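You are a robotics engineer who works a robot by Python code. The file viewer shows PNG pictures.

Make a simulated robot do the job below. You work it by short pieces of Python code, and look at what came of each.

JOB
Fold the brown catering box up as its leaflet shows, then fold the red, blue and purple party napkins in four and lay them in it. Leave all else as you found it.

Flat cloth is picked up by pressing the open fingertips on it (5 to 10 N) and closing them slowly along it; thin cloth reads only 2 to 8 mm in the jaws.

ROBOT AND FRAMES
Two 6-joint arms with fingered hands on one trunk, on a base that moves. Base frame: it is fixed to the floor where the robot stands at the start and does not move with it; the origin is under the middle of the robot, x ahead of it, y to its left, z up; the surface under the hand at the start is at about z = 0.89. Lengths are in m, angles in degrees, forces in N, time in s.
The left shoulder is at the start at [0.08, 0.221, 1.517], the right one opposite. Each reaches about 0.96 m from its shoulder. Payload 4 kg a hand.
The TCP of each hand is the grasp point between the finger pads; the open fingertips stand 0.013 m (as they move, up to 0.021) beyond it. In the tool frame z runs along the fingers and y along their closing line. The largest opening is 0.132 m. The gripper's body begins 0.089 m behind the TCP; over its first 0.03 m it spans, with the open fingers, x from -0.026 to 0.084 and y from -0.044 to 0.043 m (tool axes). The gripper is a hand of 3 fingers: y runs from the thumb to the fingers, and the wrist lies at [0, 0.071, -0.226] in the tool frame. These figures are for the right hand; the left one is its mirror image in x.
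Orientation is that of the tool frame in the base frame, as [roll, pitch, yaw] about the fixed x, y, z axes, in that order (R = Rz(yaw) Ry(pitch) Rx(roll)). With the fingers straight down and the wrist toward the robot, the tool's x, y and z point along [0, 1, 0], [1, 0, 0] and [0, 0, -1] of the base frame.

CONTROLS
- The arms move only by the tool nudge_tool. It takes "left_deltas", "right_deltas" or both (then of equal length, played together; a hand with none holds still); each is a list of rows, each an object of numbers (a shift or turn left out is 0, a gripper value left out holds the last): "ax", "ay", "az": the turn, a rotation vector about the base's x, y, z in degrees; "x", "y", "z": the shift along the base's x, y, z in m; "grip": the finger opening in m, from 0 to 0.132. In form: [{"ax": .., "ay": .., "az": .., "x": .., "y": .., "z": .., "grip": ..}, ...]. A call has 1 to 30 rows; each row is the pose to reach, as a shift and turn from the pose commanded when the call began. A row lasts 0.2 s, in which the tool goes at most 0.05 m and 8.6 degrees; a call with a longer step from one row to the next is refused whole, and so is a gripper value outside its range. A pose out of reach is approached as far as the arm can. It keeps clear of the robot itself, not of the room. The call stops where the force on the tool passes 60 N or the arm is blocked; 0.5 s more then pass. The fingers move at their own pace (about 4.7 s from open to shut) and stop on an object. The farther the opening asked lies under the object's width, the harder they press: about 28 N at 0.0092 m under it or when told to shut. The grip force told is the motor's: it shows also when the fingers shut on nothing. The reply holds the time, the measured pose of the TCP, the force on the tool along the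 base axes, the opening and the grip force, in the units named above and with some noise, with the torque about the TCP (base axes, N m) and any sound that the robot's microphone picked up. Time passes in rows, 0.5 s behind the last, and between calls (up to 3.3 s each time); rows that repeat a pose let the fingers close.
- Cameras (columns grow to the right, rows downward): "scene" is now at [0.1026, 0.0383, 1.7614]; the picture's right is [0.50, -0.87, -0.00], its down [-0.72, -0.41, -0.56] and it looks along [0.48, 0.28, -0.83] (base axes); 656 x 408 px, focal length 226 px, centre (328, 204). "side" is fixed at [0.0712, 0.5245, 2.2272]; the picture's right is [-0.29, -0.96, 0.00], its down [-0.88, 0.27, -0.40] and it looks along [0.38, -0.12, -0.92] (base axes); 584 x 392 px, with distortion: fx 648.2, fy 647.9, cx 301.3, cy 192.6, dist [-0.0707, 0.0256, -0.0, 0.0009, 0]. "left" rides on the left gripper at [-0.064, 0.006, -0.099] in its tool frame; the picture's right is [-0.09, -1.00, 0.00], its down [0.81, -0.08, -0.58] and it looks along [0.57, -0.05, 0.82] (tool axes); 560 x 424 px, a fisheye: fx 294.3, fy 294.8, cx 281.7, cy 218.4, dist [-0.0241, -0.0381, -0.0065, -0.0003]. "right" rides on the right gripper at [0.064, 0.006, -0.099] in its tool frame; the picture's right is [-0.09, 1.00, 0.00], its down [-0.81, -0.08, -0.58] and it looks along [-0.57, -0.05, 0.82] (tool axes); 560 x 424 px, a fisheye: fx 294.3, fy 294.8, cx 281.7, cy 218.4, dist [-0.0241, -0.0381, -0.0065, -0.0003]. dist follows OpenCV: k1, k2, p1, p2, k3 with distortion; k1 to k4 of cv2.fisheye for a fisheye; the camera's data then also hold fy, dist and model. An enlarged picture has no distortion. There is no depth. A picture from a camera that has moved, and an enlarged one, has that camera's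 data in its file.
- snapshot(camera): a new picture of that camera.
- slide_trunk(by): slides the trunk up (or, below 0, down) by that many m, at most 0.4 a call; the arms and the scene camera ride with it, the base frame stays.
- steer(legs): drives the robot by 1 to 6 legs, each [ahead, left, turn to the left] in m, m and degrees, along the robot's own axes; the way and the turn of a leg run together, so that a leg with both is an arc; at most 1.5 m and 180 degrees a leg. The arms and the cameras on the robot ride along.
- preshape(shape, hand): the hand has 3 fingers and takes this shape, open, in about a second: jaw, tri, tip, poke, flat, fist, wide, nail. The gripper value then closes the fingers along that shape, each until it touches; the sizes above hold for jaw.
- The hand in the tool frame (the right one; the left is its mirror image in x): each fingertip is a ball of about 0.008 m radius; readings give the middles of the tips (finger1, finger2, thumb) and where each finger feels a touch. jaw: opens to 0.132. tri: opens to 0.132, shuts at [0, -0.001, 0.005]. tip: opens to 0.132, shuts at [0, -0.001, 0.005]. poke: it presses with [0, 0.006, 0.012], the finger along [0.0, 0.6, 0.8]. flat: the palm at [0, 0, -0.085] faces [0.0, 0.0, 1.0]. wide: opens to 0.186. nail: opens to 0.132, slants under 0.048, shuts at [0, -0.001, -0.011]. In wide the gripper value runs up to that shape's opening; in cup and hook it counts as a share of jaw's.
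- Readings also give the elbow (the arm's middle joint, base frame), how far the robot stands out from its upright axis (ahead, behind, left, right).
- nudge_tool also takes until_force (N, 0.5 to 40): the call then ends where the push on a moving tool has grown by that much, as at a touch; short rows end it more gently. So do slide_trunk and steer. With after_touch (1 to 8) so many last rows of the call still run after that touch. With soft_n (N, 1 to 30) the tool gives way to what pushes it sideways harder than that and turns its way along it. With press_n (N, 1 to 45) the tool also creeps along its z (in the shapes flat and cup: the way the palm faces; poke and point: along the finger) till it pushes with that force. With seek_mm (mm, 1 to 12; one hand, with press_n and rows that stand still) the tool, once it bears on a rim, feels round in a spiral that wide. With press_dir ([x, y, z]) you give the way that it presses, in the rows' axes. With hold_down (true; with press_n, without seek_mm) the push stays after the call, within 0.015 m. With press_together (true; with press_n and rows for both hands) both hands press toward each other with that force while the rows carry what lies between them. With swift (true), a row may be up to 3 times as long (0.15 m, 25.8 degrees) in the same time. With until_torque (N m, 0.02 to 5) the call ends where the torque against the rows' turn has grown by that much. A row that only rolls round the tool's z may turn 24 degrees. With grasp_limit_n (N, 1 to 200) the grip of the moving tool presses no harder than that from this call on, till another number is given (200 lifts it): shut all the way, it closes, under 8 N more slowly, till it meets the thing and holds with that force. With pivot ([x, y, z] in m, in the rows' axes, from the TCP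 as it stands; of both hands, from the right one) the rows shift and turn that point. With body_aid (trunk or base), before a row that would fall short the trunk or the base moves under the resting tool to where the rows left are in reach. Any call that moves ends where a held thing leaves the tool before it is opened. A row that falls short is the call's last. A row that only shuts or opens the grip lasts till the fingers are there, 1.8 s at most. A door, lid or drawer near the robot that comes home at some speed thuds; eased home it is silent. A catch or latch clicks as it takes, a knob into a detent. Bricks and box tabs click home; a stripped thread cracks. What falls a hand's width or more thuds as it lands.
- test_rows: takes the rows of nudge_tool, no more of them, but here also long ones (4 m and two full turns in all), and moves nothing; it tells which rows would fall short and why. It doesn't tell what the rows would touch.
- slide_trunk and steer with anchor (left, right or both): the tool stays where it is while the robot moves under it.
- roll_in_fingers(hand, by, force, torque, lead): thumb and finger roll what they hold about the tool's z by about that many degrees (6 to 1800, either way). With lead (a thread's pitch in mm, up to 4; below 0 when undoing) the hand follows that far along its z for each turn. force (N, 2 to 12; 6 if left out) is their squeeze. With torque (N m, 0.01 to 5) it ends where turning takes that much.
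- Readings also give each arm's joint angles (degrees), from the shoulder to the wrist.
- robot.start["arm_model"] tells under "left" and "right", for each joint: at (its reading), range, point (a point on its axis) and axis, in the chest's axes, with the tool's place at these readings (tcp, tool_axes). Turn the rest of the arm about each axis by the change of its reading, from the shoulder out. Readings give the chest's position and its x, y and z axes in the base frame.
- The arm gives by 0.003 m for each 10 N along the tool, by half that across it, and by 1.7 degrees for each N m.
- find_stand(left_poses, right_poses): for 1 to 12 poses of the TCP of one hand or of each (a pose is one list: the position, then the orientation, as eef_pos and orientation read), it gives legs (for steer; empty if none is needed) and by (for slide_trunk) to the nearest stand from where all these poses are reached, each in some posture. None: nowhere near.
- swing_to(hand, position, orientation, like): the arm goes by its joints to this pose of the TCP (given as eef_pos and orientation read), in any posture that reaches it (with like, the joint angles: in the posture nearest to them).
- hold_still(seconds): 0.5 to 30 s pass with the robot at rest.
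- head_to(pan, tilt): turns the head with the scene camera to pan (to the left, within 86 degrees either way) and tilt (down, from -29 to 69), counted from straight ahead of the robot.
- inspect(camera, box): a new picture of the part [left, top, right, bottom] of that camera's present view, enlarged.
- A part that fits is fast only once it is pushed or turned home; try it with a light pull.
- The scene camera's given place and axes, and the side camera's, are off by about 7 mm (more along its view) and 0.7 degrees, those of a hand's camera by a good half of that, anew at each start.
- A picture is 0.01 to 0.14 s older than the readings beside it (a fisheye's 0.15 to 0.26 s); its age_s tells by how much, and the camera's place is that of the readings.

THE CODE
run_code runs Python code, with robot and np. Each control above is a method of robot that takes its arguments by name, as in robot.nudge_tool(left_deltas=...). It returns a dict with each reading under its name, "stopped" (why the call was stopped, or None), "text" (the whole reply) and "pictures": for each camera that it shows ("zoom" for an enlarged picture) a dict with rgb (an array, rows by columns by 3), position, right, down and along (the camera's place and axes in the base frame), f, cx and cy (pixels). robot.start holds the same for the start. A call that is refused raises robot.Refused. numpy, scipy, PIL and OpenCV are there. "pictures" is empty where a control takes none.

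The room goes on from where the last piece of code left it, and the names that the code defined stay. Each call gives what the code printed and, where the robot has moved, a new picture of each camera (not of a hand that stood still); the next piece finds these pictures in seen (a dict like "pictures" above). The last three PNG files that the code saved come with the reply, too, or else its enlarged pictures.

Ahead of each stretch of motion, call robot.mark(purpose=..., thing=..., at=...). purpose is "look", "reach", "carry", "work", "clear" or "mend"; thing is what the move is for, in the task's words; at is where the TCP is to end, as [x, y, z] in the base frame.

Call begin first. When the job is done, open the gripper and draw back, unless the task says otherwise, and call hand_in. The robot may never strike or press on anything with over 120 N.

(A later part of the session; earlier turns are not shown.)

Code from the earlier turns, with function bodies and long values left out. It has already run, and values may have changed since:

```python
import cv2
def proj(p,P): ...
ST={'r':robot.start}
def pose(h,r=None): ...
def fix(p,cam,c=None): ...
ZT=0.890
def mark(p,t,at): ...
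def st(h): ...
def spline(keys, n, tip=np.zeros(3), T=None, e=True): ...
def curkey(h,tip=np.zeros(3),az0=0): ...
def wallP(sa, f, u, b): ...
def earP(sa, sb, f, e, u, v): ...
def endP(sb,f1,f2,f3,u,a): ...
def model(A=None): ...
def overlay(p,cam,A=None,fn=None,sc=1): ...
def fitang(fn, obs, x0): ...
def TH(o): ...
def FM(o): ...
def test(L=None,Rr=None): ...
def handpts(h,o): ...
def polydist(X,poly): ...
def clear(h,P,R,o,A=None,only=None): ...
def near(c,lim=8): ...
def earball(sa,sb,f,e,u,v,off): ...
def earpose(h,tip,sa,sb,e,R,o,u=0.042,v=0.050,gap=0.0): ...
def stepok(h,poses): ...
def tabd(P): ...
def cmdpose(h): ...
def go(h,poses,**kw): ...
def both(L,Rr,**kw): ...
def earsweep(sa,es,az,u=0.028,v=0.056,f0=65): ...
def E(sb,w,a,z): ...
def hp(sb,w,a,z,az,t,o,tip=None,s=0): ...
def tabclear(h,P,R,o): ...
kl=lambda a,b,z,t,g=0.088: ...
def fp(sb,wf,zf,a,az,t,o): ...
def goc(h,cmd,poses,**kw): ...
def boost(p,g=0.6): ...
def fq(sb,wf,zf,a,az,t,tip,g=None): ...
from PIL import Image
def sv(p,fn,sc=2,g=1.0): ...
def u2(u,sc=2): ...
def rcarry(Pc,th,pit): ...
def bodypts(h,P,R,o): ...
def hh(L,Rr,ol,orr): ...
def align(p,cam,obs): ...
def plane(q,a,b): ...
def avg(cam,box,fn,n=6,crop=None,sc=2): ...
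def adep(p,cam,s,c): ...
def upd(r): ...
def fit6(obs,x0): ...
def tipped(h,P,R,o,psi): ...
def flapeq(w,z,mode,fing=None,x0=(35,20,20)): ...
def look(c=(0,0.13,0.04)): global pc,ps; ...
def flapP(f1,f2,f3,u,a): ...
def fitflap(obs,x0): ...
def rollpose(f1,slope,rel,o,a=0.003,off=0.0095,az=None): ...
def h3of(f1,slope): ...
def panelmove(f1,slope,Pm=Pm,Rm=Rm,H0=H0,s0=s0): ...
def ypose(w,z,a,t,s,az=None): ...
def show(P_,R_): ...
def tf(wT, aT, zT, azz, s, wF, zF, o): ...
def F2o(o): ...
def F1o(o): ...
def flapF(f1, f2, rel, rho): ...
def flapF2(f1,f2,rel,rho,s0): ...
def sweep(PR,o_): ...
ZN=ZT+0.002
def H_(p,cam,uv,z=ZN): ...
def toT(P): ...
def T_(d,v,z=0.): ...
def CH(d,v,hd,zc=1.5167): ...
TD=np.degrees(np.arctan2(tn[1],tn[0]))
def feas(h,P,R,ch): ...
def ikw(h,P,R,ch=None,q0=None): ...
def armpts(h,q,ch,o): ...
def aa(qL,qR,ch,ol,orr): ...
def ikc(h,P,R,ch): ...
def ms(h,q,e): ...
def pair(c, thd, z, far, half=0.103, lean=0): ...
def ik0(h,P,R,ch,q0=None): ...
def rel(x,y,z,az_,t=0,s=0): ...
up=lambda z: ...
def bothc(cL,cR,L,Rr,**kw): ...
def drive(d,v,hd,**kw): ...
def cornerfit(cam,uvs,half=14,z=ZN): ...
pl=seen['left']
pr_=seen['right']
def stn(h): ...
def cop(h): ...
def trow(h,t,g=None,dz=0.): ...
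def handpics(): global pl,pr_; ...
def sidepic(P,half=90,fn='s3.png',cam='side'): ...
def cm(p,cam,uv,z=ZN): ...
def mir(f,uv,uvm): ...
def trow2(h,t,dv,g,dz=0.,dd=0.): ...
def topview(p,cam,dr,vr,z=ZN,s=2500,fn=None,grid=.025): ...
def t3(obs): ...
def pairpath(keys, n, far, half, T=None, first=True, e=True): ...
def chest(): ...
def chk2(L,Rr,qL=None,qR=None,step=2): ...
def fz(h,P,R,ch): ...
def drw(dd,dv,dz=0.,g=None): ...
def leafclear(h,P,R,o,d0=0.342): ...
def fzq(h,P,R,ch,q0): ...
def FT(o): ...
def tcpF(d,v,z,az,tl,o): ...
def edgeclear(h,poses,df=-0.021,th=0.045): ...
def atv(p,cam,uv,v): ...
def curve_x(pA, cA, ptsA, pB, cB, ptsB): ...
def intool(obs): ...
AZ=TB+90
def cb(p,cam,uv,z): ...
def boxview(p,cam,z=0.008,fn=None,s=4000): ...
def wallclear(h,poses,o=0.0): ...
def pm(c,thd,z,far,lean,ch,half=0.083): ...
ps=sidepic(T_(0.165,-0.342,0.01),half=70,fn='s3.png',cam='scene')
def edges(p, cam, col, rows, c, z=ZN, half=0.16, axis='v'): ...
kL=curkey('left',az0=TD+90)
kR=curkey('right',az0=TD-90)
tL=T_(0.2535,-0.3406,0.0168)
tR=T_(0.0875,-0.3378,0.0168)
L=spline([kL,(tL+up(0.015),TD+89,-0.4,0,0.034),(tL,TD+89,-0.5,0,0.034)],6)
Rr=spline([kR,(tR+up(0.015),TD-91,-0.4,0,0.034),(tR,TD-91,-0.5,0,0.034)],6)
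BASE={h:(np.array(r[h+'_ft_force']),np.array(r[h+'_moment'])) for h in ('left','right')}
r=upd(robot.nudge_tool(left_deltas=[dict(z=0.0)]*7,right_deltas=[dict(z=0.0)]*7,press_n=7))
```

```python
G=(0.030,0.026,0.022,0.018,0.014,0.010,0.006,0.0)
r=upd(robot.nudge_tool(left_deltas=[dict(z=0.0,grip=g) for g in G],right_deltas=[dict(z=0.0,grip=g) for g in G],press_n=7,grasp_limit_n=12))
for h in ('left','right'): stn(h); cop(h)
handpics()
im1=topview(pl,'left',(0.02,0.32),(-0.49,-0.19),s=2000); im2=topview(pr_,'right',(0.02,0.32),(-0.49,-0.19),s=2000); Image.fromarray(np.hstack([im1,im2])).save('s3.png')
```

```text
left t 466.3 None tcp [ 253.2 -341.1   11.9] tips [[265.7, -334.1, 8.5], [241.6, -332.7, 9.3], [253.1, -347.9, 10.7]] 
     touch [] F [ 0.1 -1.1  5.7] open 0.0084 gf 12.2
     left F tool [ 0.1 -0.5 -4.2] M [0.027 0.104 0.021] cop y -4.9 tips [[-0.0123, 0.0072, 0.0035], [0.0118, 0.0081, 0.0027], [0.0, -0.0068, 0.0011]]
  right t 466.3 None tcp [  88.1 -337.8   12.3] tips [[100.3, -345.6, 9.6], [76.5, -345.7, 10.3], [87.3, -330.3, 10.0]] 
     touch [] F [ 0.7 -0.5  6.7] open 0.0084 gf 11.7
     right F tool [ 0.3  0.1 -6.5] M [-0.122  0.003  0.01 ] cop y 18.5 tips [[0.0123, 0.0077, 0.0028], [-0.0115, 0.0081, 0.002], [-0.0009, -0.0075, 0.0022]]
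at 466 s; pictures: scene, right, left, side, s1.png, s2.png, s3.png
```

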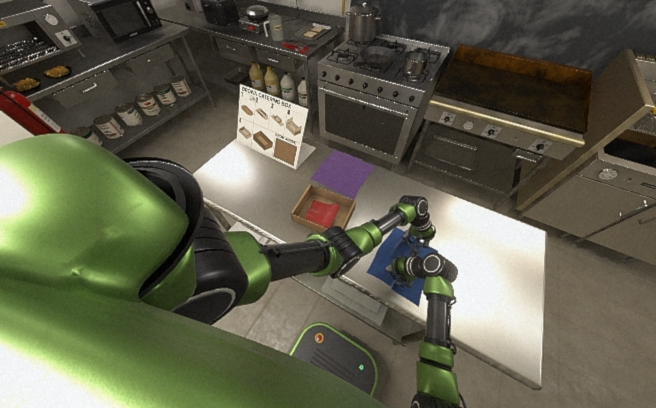

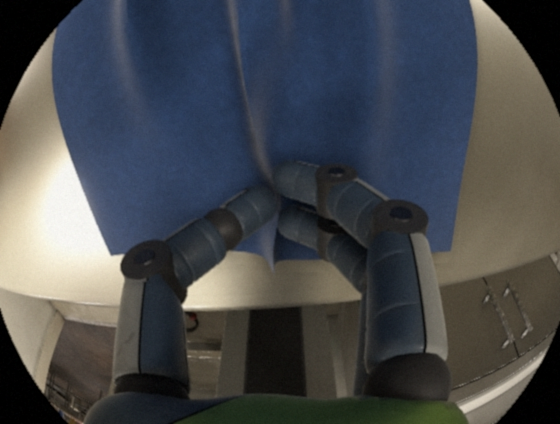

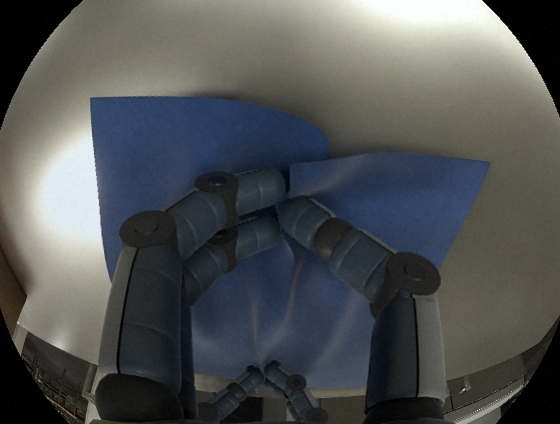

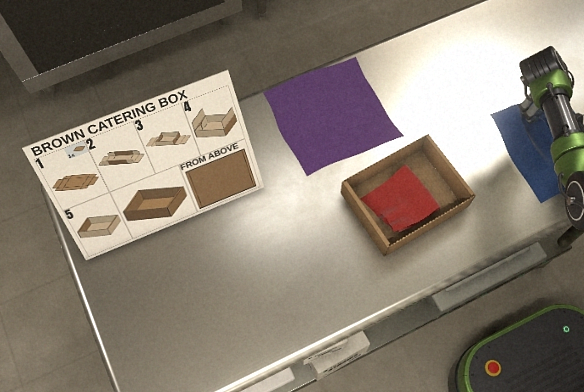

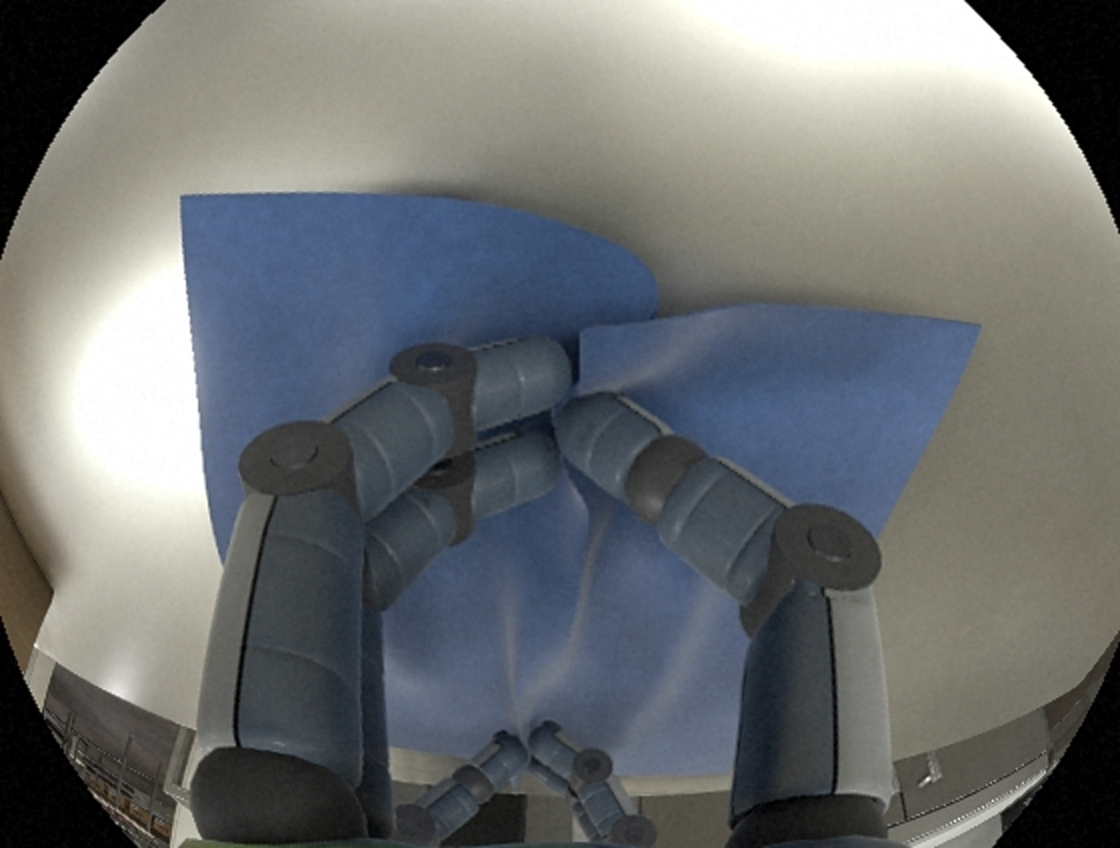

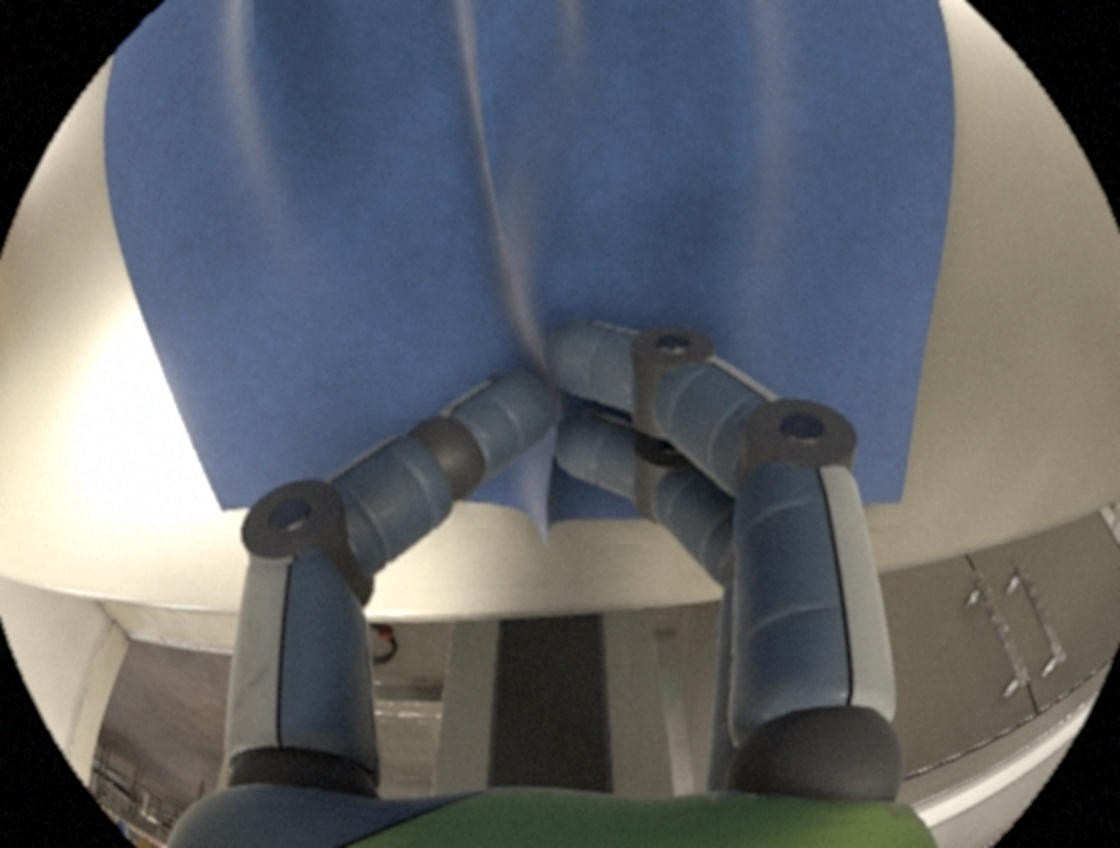

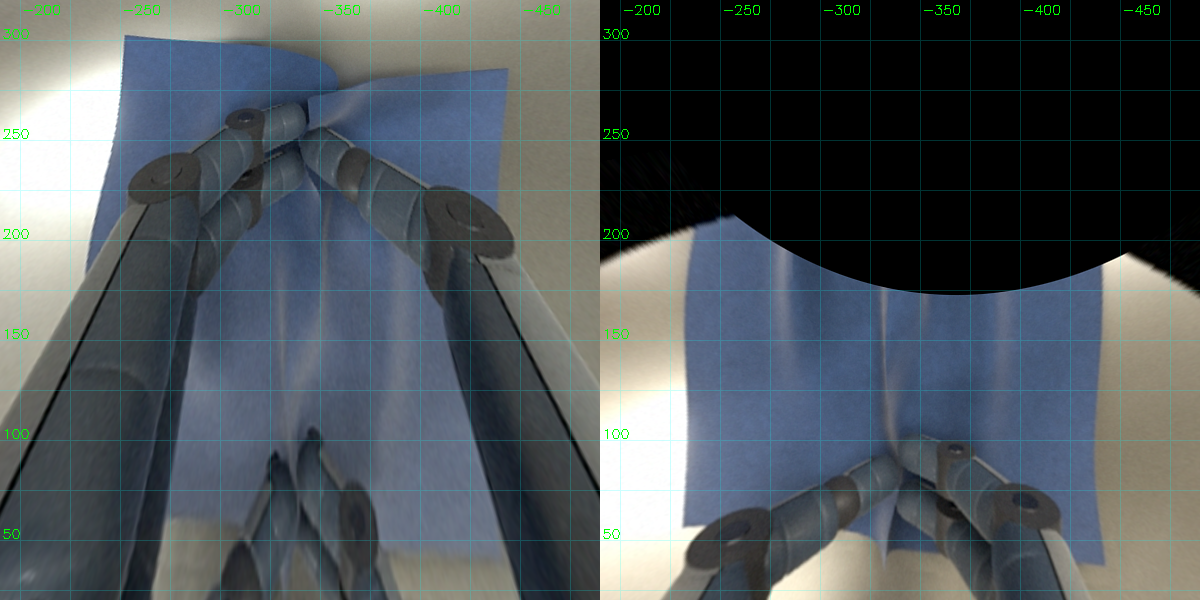

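```python
pz=robot.inspect(camera='left',box=[210,90,380,260])['pictures']['zoom']
Image.fromarray(cv2.resize(boost(pz,0.6),None,fx=2,fy=2,interpolation=cv2.INTER_CUBIC)).save('s1.png')
pz2=robot.inspect(camera='left',box=[200,220,370,390])['pictures']['zoom']
Image.fromarray(cv2.resize(boost(pz2,0.6),None,fx=2,fy=2,interpolation=cv2.INTER_CUBIC)).save('s2.png')
ps=sidepic(T_(0.25,-0.342,0.01),half=28,fn='s3.png',cam='scene')
```

```text
at 466 s; pictures: s1.png, s2.png, s3.png
```

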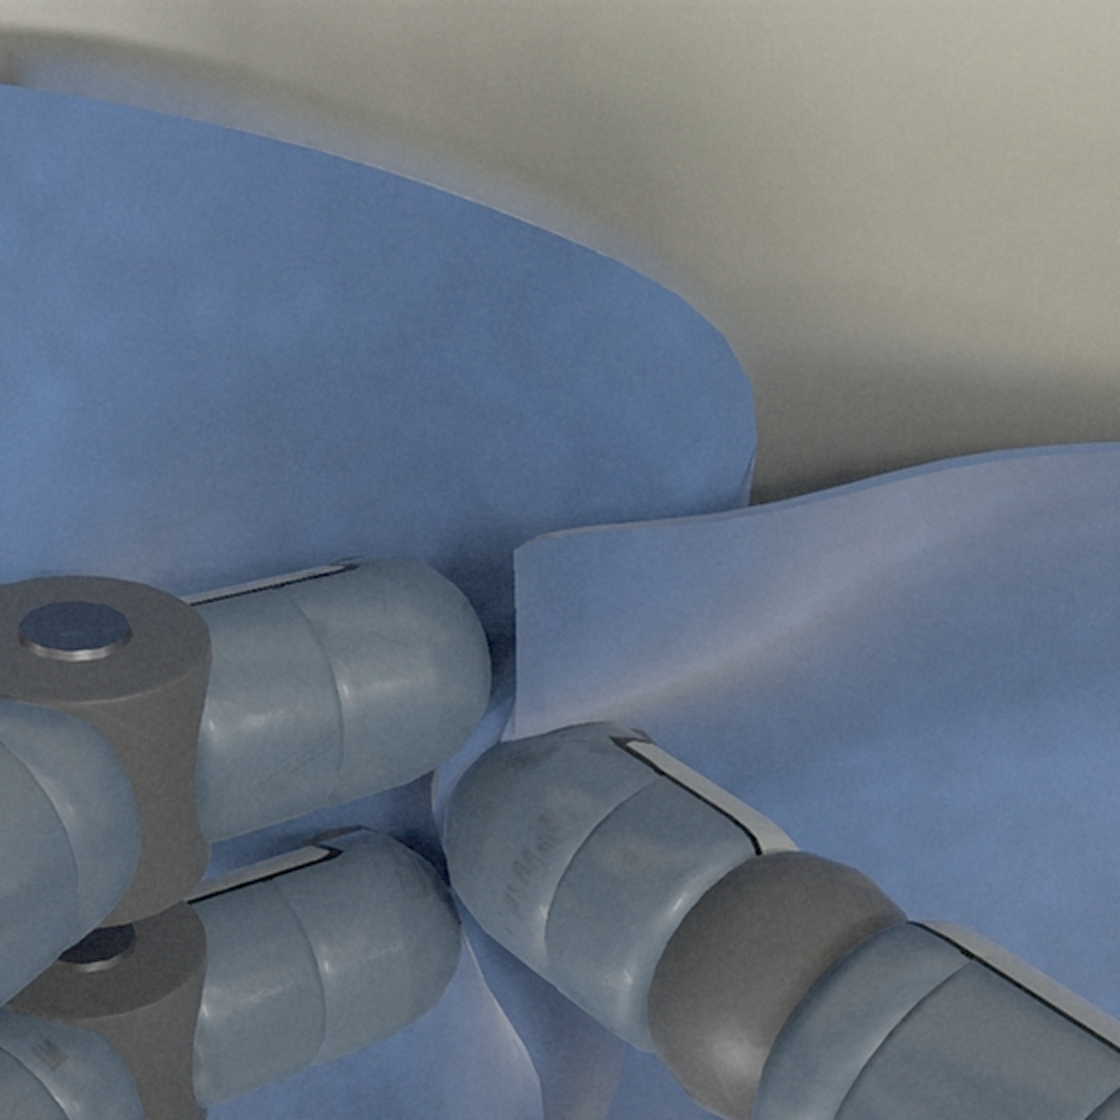

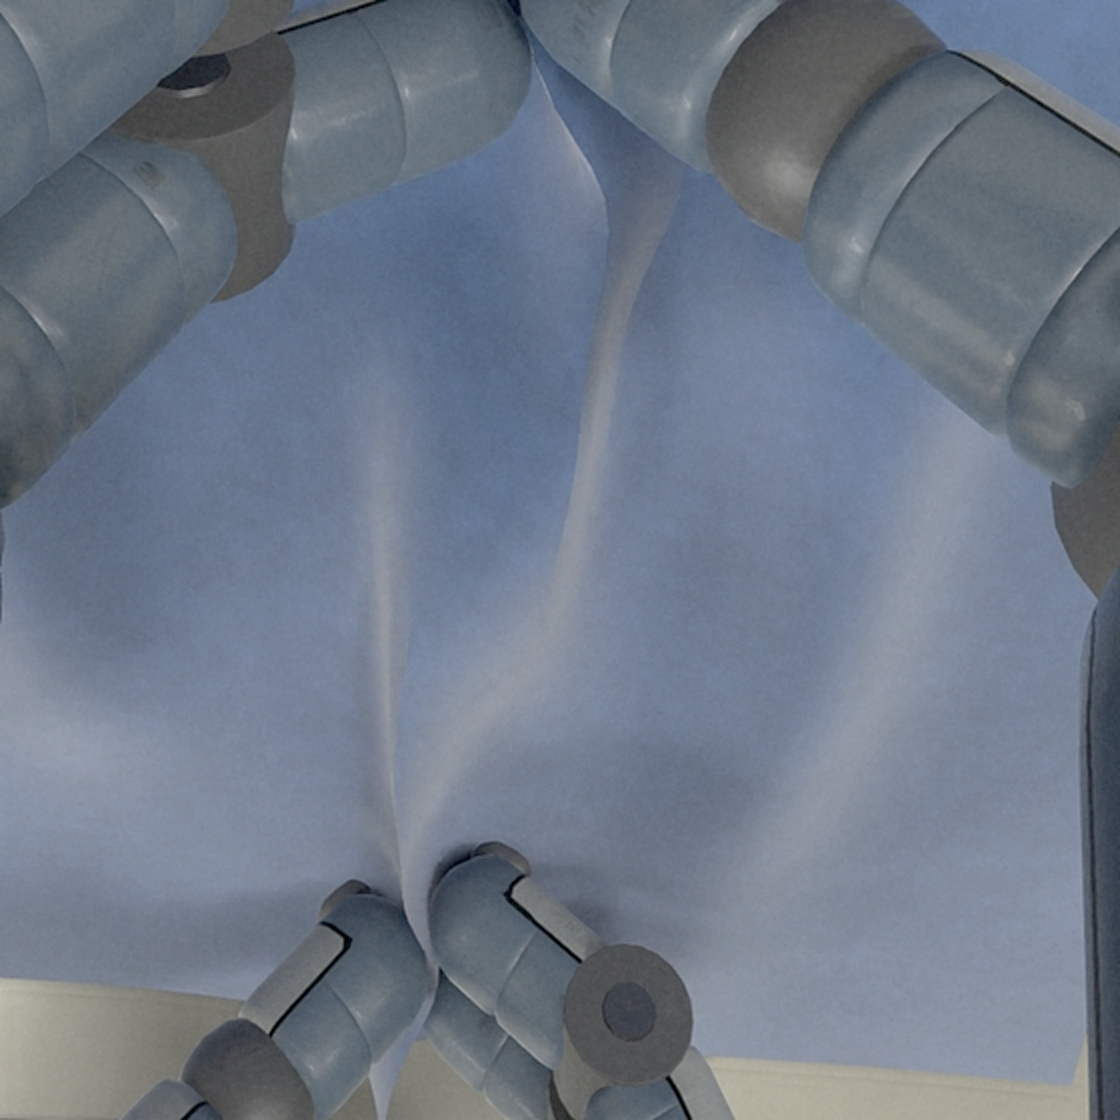

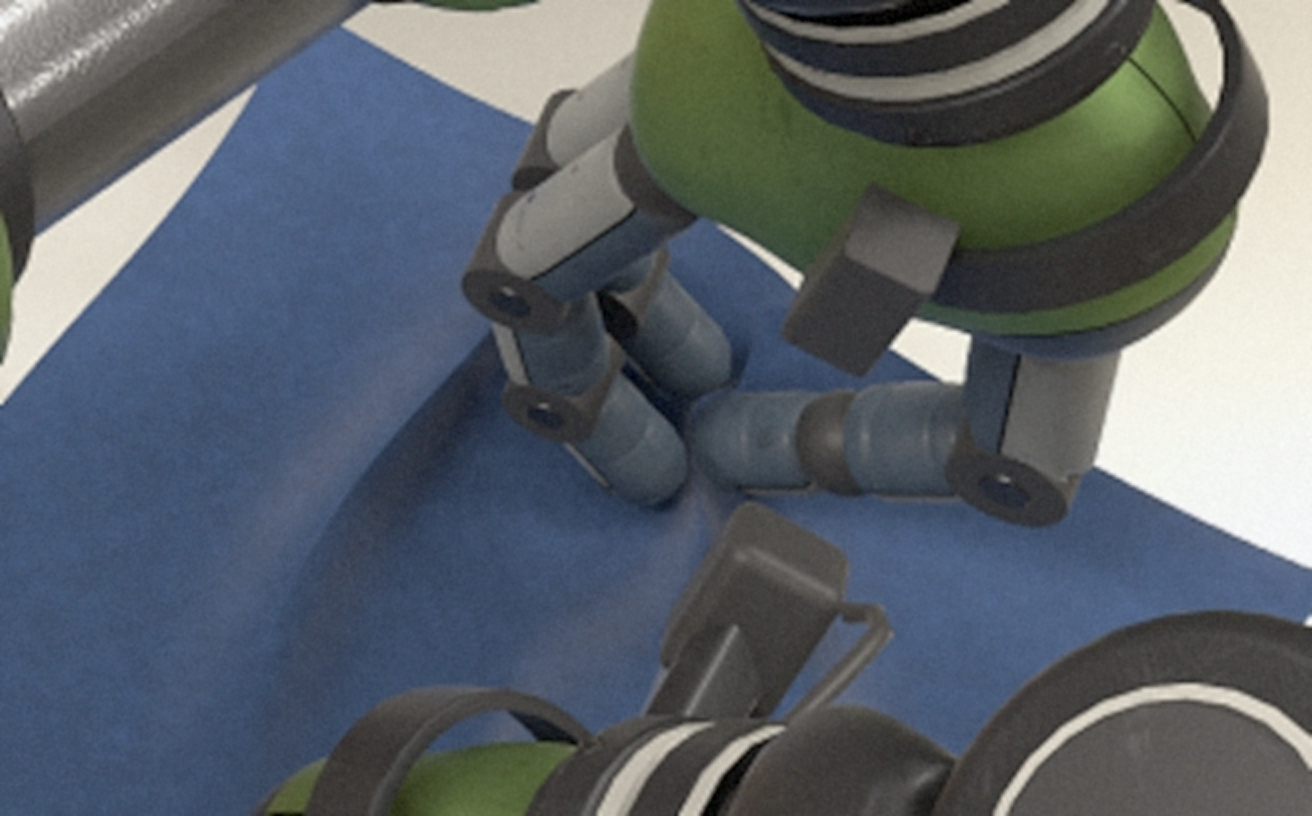

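```python
mark('mend','blue napkin',pose('left')[0]+up(0.003))
rows=[dict(z=z,grip=g) for z,g in ((0.003,0.010),(0.0044,0.015),(0.0044,0.020),(0.0044,0.025),(0.0044,0.030),(0.0044,0.035),(0.0044,0.040),(0.0044,0.044))]
r=upd(robot.nudge_tool(left_deltas=rows))
for h in ('left',): stn(h); cop(h)
handpics()
im1=topview(pl,'left',(0.02,0.32),(-0.49,-0.19),s=2000); im2=topview(pr_,'right',(0.02,0.32),(-0.49,-0.19),s=2000); Image.fromarray(np.hstack([im1,im2])).save('s3.png')
```

```text
left t 468.9 None tcp [ 253.3 -340.7   14.3] tips [[265.6, -315.0, 9.9], [241.9, -313.2, 10.3], [252.3, -371.2, 11.1]] 
     touch [] F [ 0.9 -0.6  1.6] open 0.0429 gf 0.0
     left F tool [-0.7  0.  -0.1] M [-0.013  0.099  0.031] cop y 128.4 tips [[-0.0118, 0.0259, 0.0047], [0.0119, 0.0272, 0.0043], [0.0004, -0.0305, 0.0029]]
at 469 s; pictures: scene, left, side, s1.png, s2.png, s3.png
```

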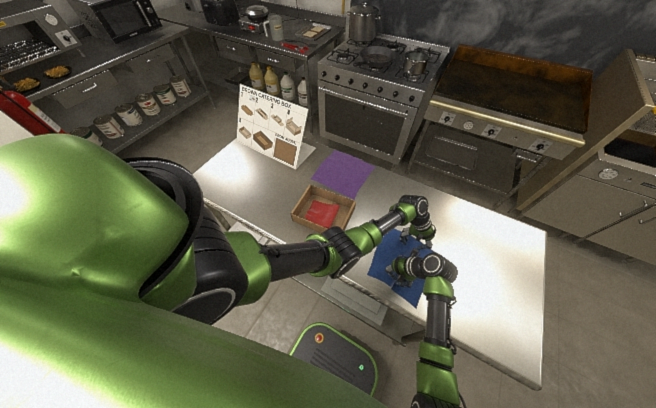

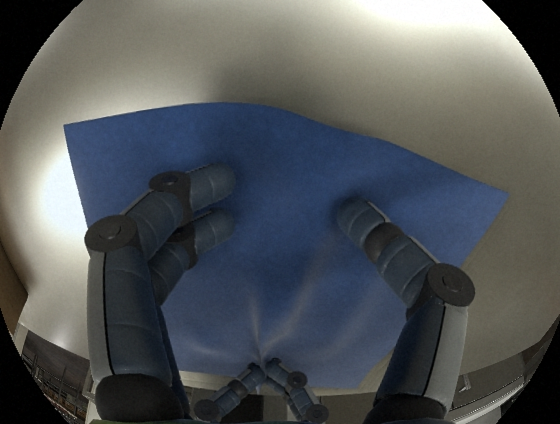

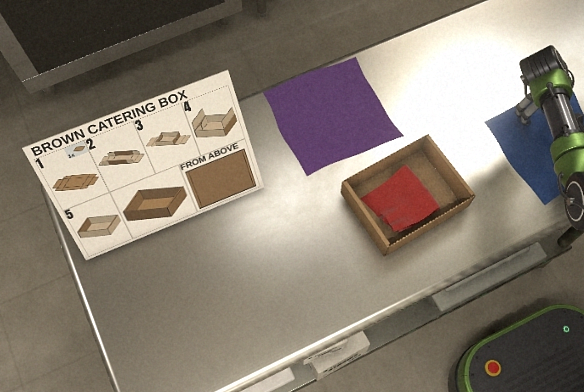

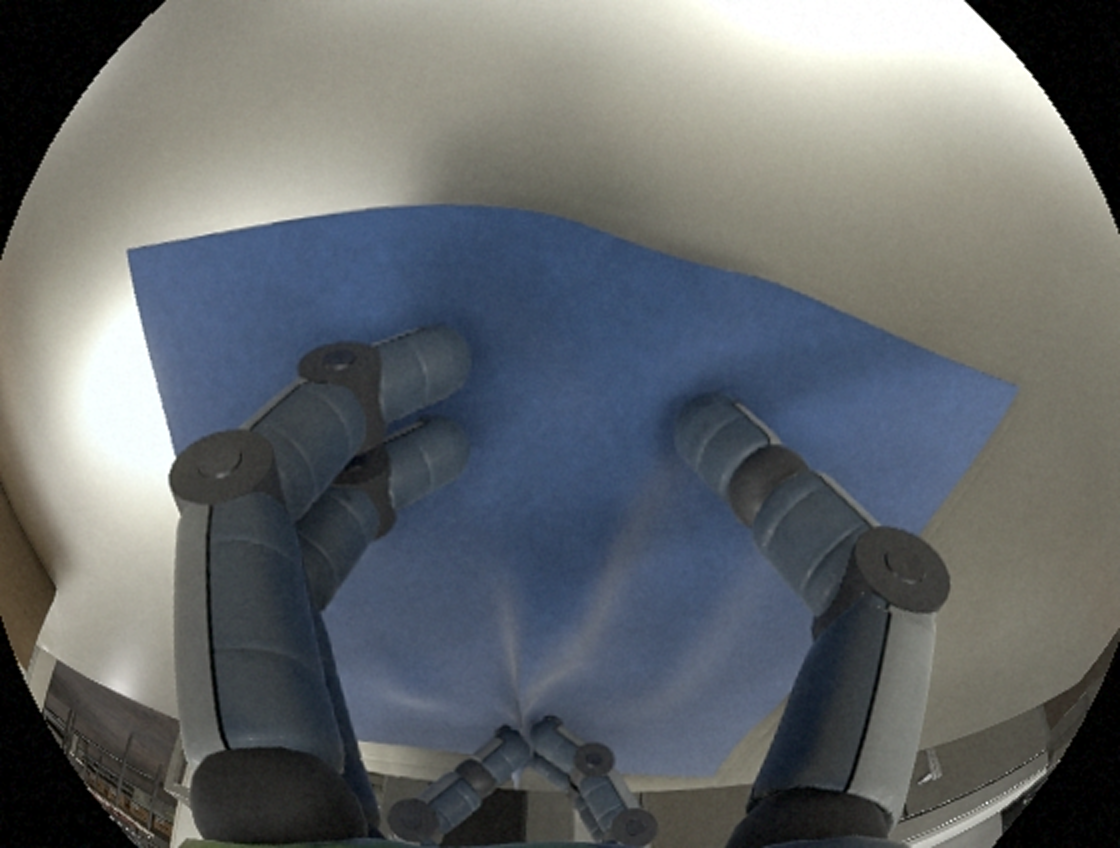

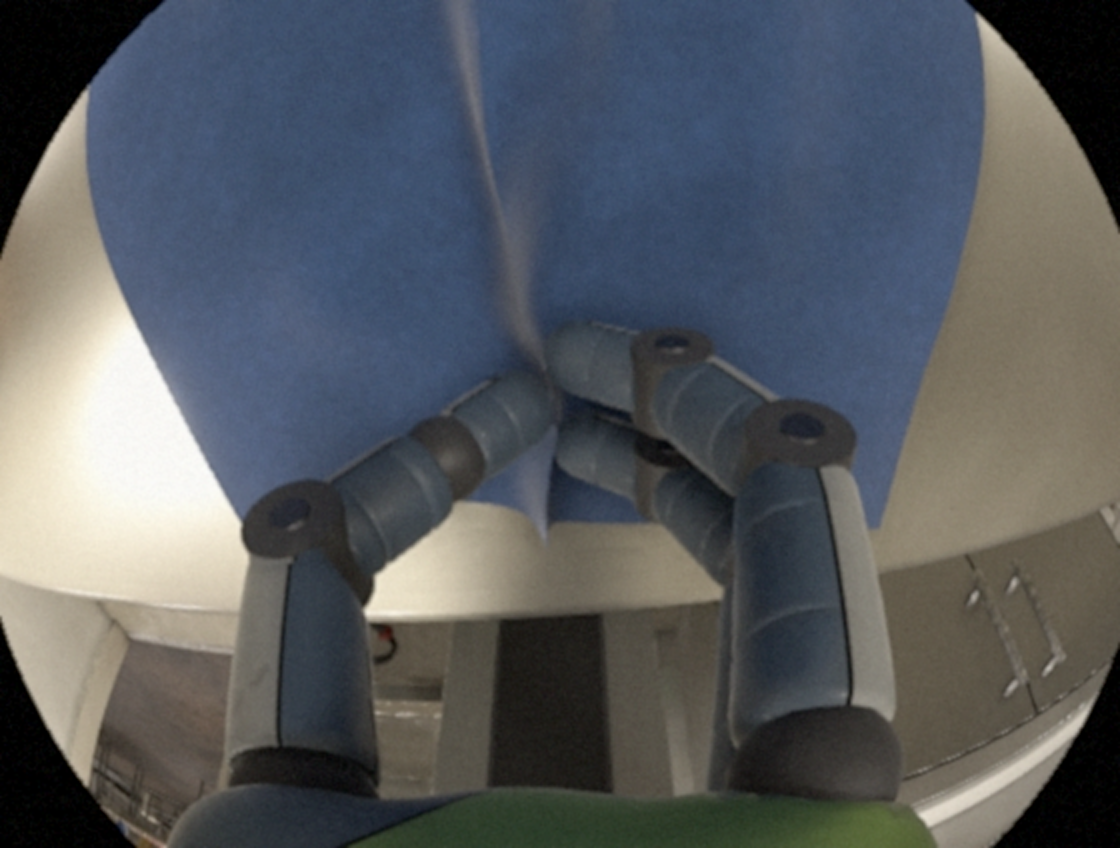

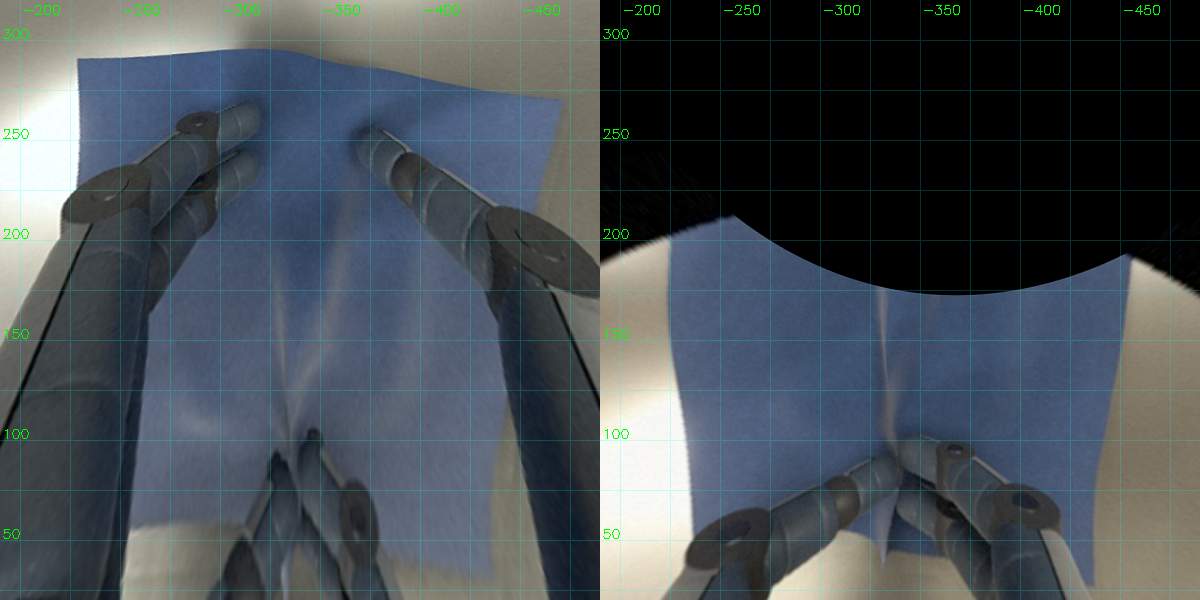

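```python
mark('mend','blue napkin',pose('left')[0]+up(0.02))
Lr=[drw(0,0,0.006),drw(-0.001,-0.001,0.013,0.038),drw(-0.002,-0.002,0.018,0.032),drw(-0.003,-0.003,0.020,0.027),drw(-0.004,-0.004,0.020,0.027),drw(-0.004,-0.004,0.020,0.027)]
Rr_=[drw(0,0,0.004),drw(0,0,0.012),drw(0.001,0,0.022),drw(0.001,0,0.033),drw(0.002,0,0.043),drw(0.002,0,0.050)]
r=upd(robot.nudge_tool(left_deltas=Lr,right_deltas=Rr_))
for h in ('left','right'): stn(h)
handpics()
im1=topview(pl,'left',(0.02,0.32),(-0.49,-0.19),s=2000); im2=topview(pr_,'right',(0.02,0.32),(-0.49,-0.19),s=2000); Image.fromarray(np.hstack([im1,im2])).save('s3.png')
```

```text
left t 470.8 None tcp [ 249.4 -344.6   34.4] tips [[261.2, -323.3, 29.8], [237.6, -323.3, 29.8], [249.3, -366.0, 29.8]] 
     touch [] F [0.4 0.  1. ] open 0.0258 gf 0.1
  right t 470.8 None tcp [  89.2 -338.    59.7] tips [[101.4, -345.9, 57.0], [76.8, -344.9, 56.7], [88.4, -330.5, 57.4]] 
     touch [] F [ 0.7 -0.5 -0.5] open 0.0081 gf 11.5
at 471 s; pictures: scene, right, left, side, s1.png, s2.png, s3.png
```

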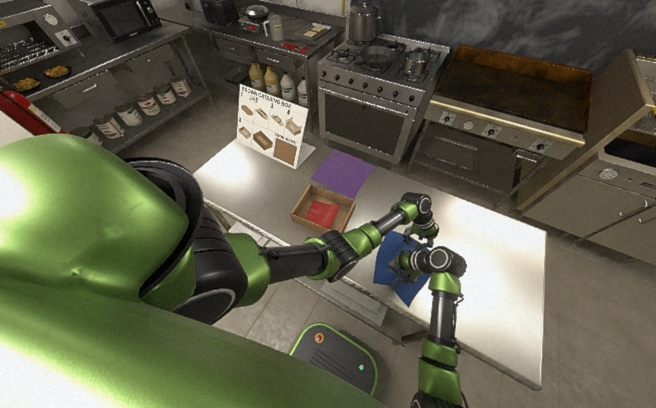

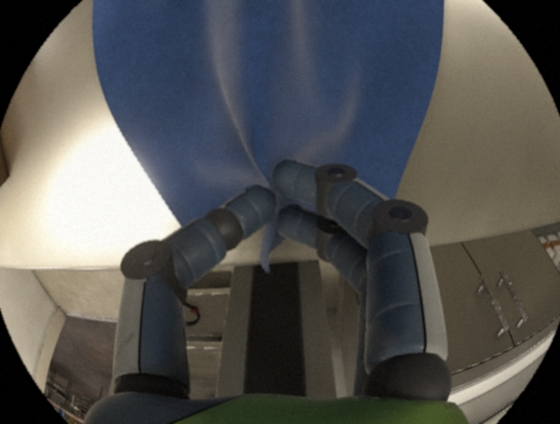

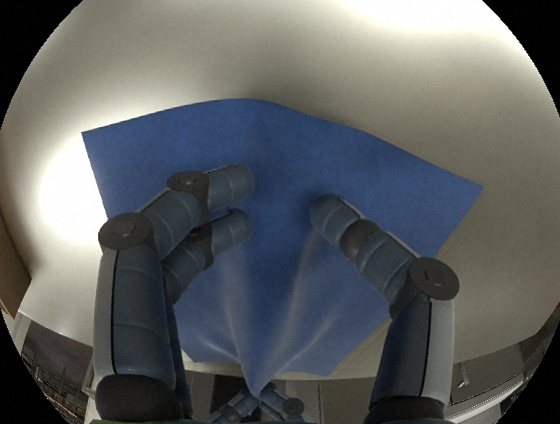

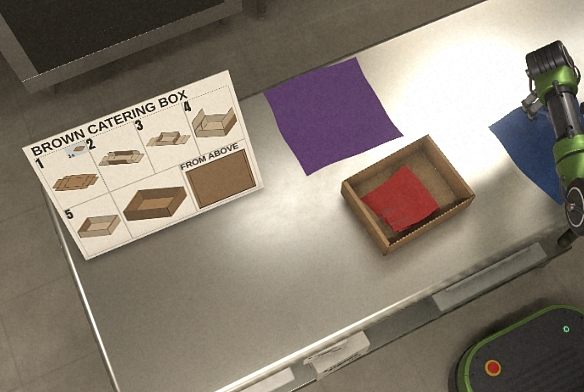

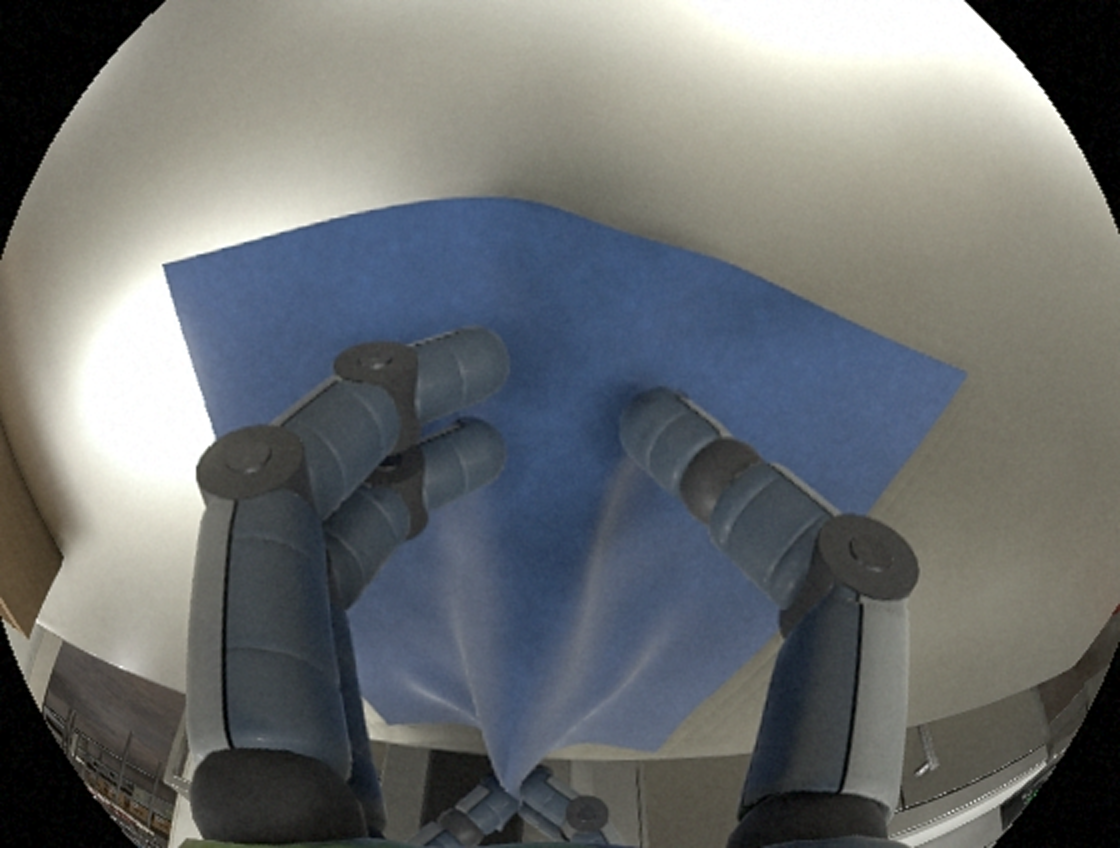

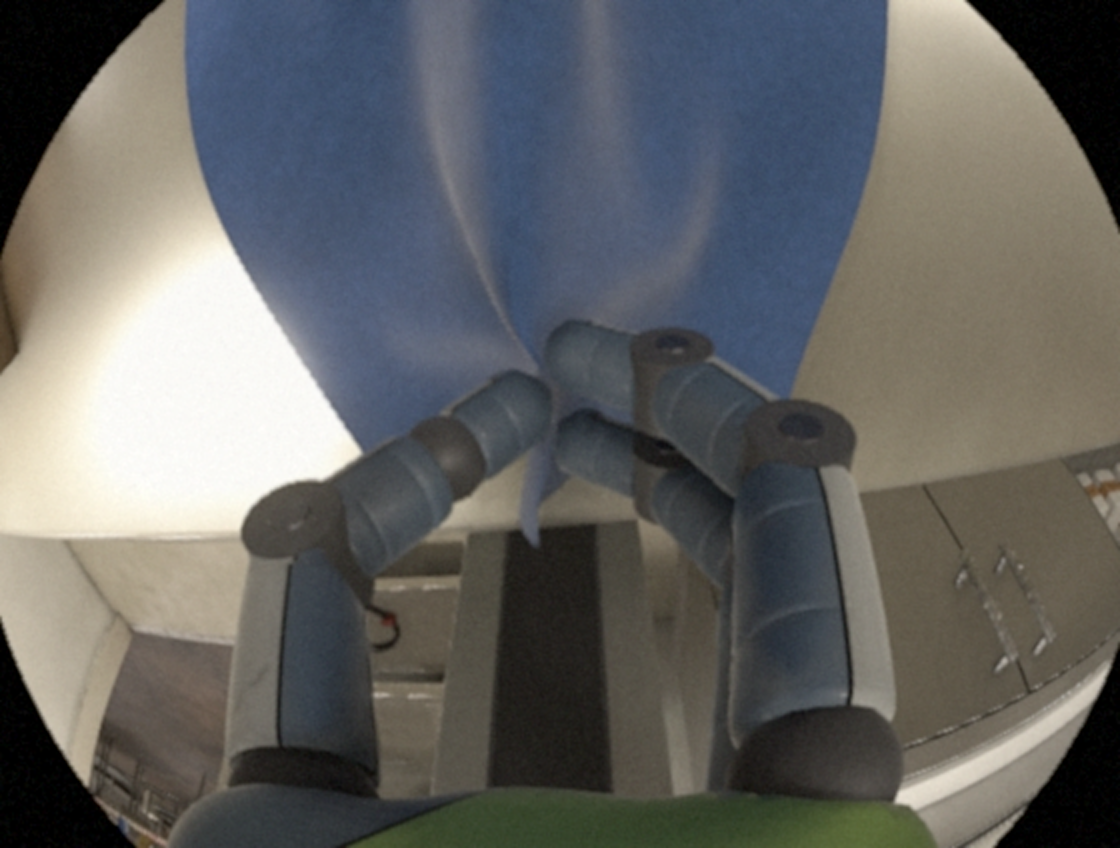

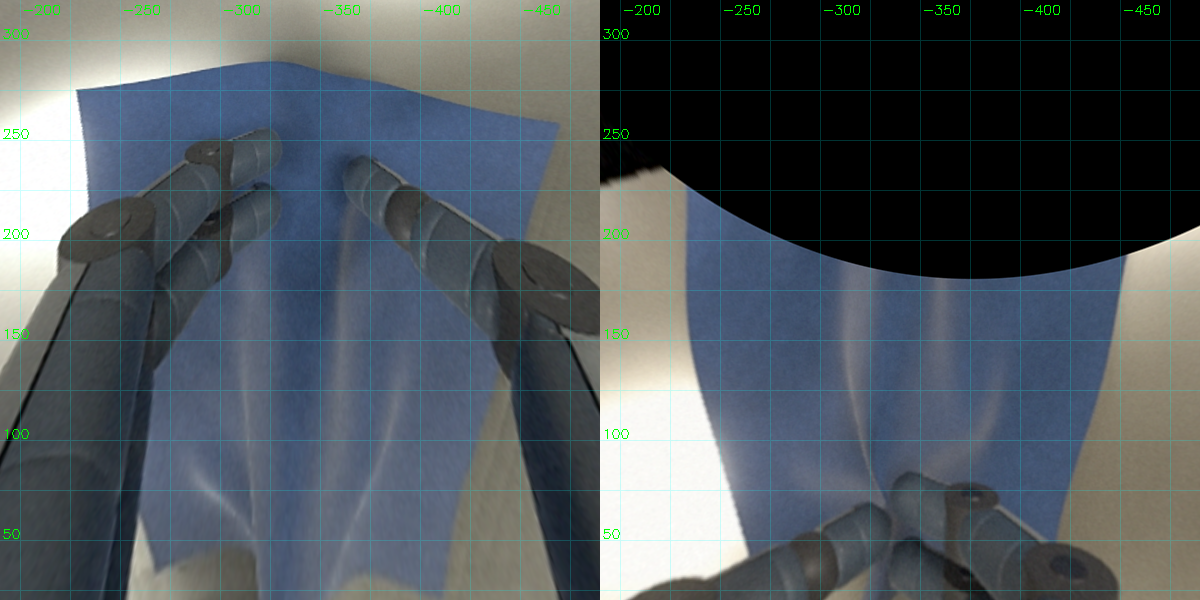

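```python
BASE['left']=(np.array(ST['r']['left_ft_force']),np.array(ST['r']['left_moment']))
kL=curkey('left',az0=TD+90); print(kL[1:4])
tL=T_(0.245,-0.3455,0.0162)
L=spline([kL,(tL,TD+88,-0.3,0,None)],4)
mark('mend','blue napkin',tL)
r=go('left',L); stn('left'); cop('left')
r=upd(robot.nudge_tool(left_deltas=[dict(z=0.0)]*6,press_n=5.5))
for h in ('left',): stn(h); cop(h); print(curkey(h)[1:4])
handpics()
im1=topview(pl,'left',(0.1,0.32),(-0.49,-0.19),s=3500,fn='s2.png')
ps=sidepic(T_(0.22,-0.342,0.01),half=35,fn='s3.png',cam='scene')
```

```text
(np.float64(97.49895276469957), np.float64(-0.5999990861145612), np.float64(0.10000548335296863))
  left t 472.0 None tcp [ 245.  -345.8   16.1] tips [[258.3, -324.5, 9.9], [233.8, -324.4, 9.5], [244.7, -367.3, 11.6]] 
     touch [] F [ 1.1 -0.3  1.8] open 0.0261 gf 0.2
     left F tool [-0.7 -0.3 -0.8] M [-0.062  0.104 -0.009] cop y 82.2 tips [[-0.0125, 0.0217, 0.0063], [0.012, 0.021, 0.0067], [-0.0004, -0.0215, 0.0044]]
  left t 473.4 None tcp [ 244.5 -345.6   14.4] tips [[257.3, -324.4, 8.7], [233.6, -324.4, 8.5], [244.2, -367.1, 9.9]] 
     touch [None, None, [243.2, -369.2, 0.1]] F [0.9 1.  5.4] open 0.0267 gf 0.0
     left F tool [-0.4  1.  -4.4] M [-0.003  0.11   0.011] cop y -2.3 tips [[-0.012, 0.0216, 0.0058], [0.0117, 0.0208, 0.006], [-0.0004, -0.0215, 0.0044]]
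(np.float64(96.60000000000001), np.float64(-0.30000000000001376), np.float64(-7.358814478954542e-18))
at 473 s; pictures: scene, left, side, s1.png, s2.png, s3.png
```

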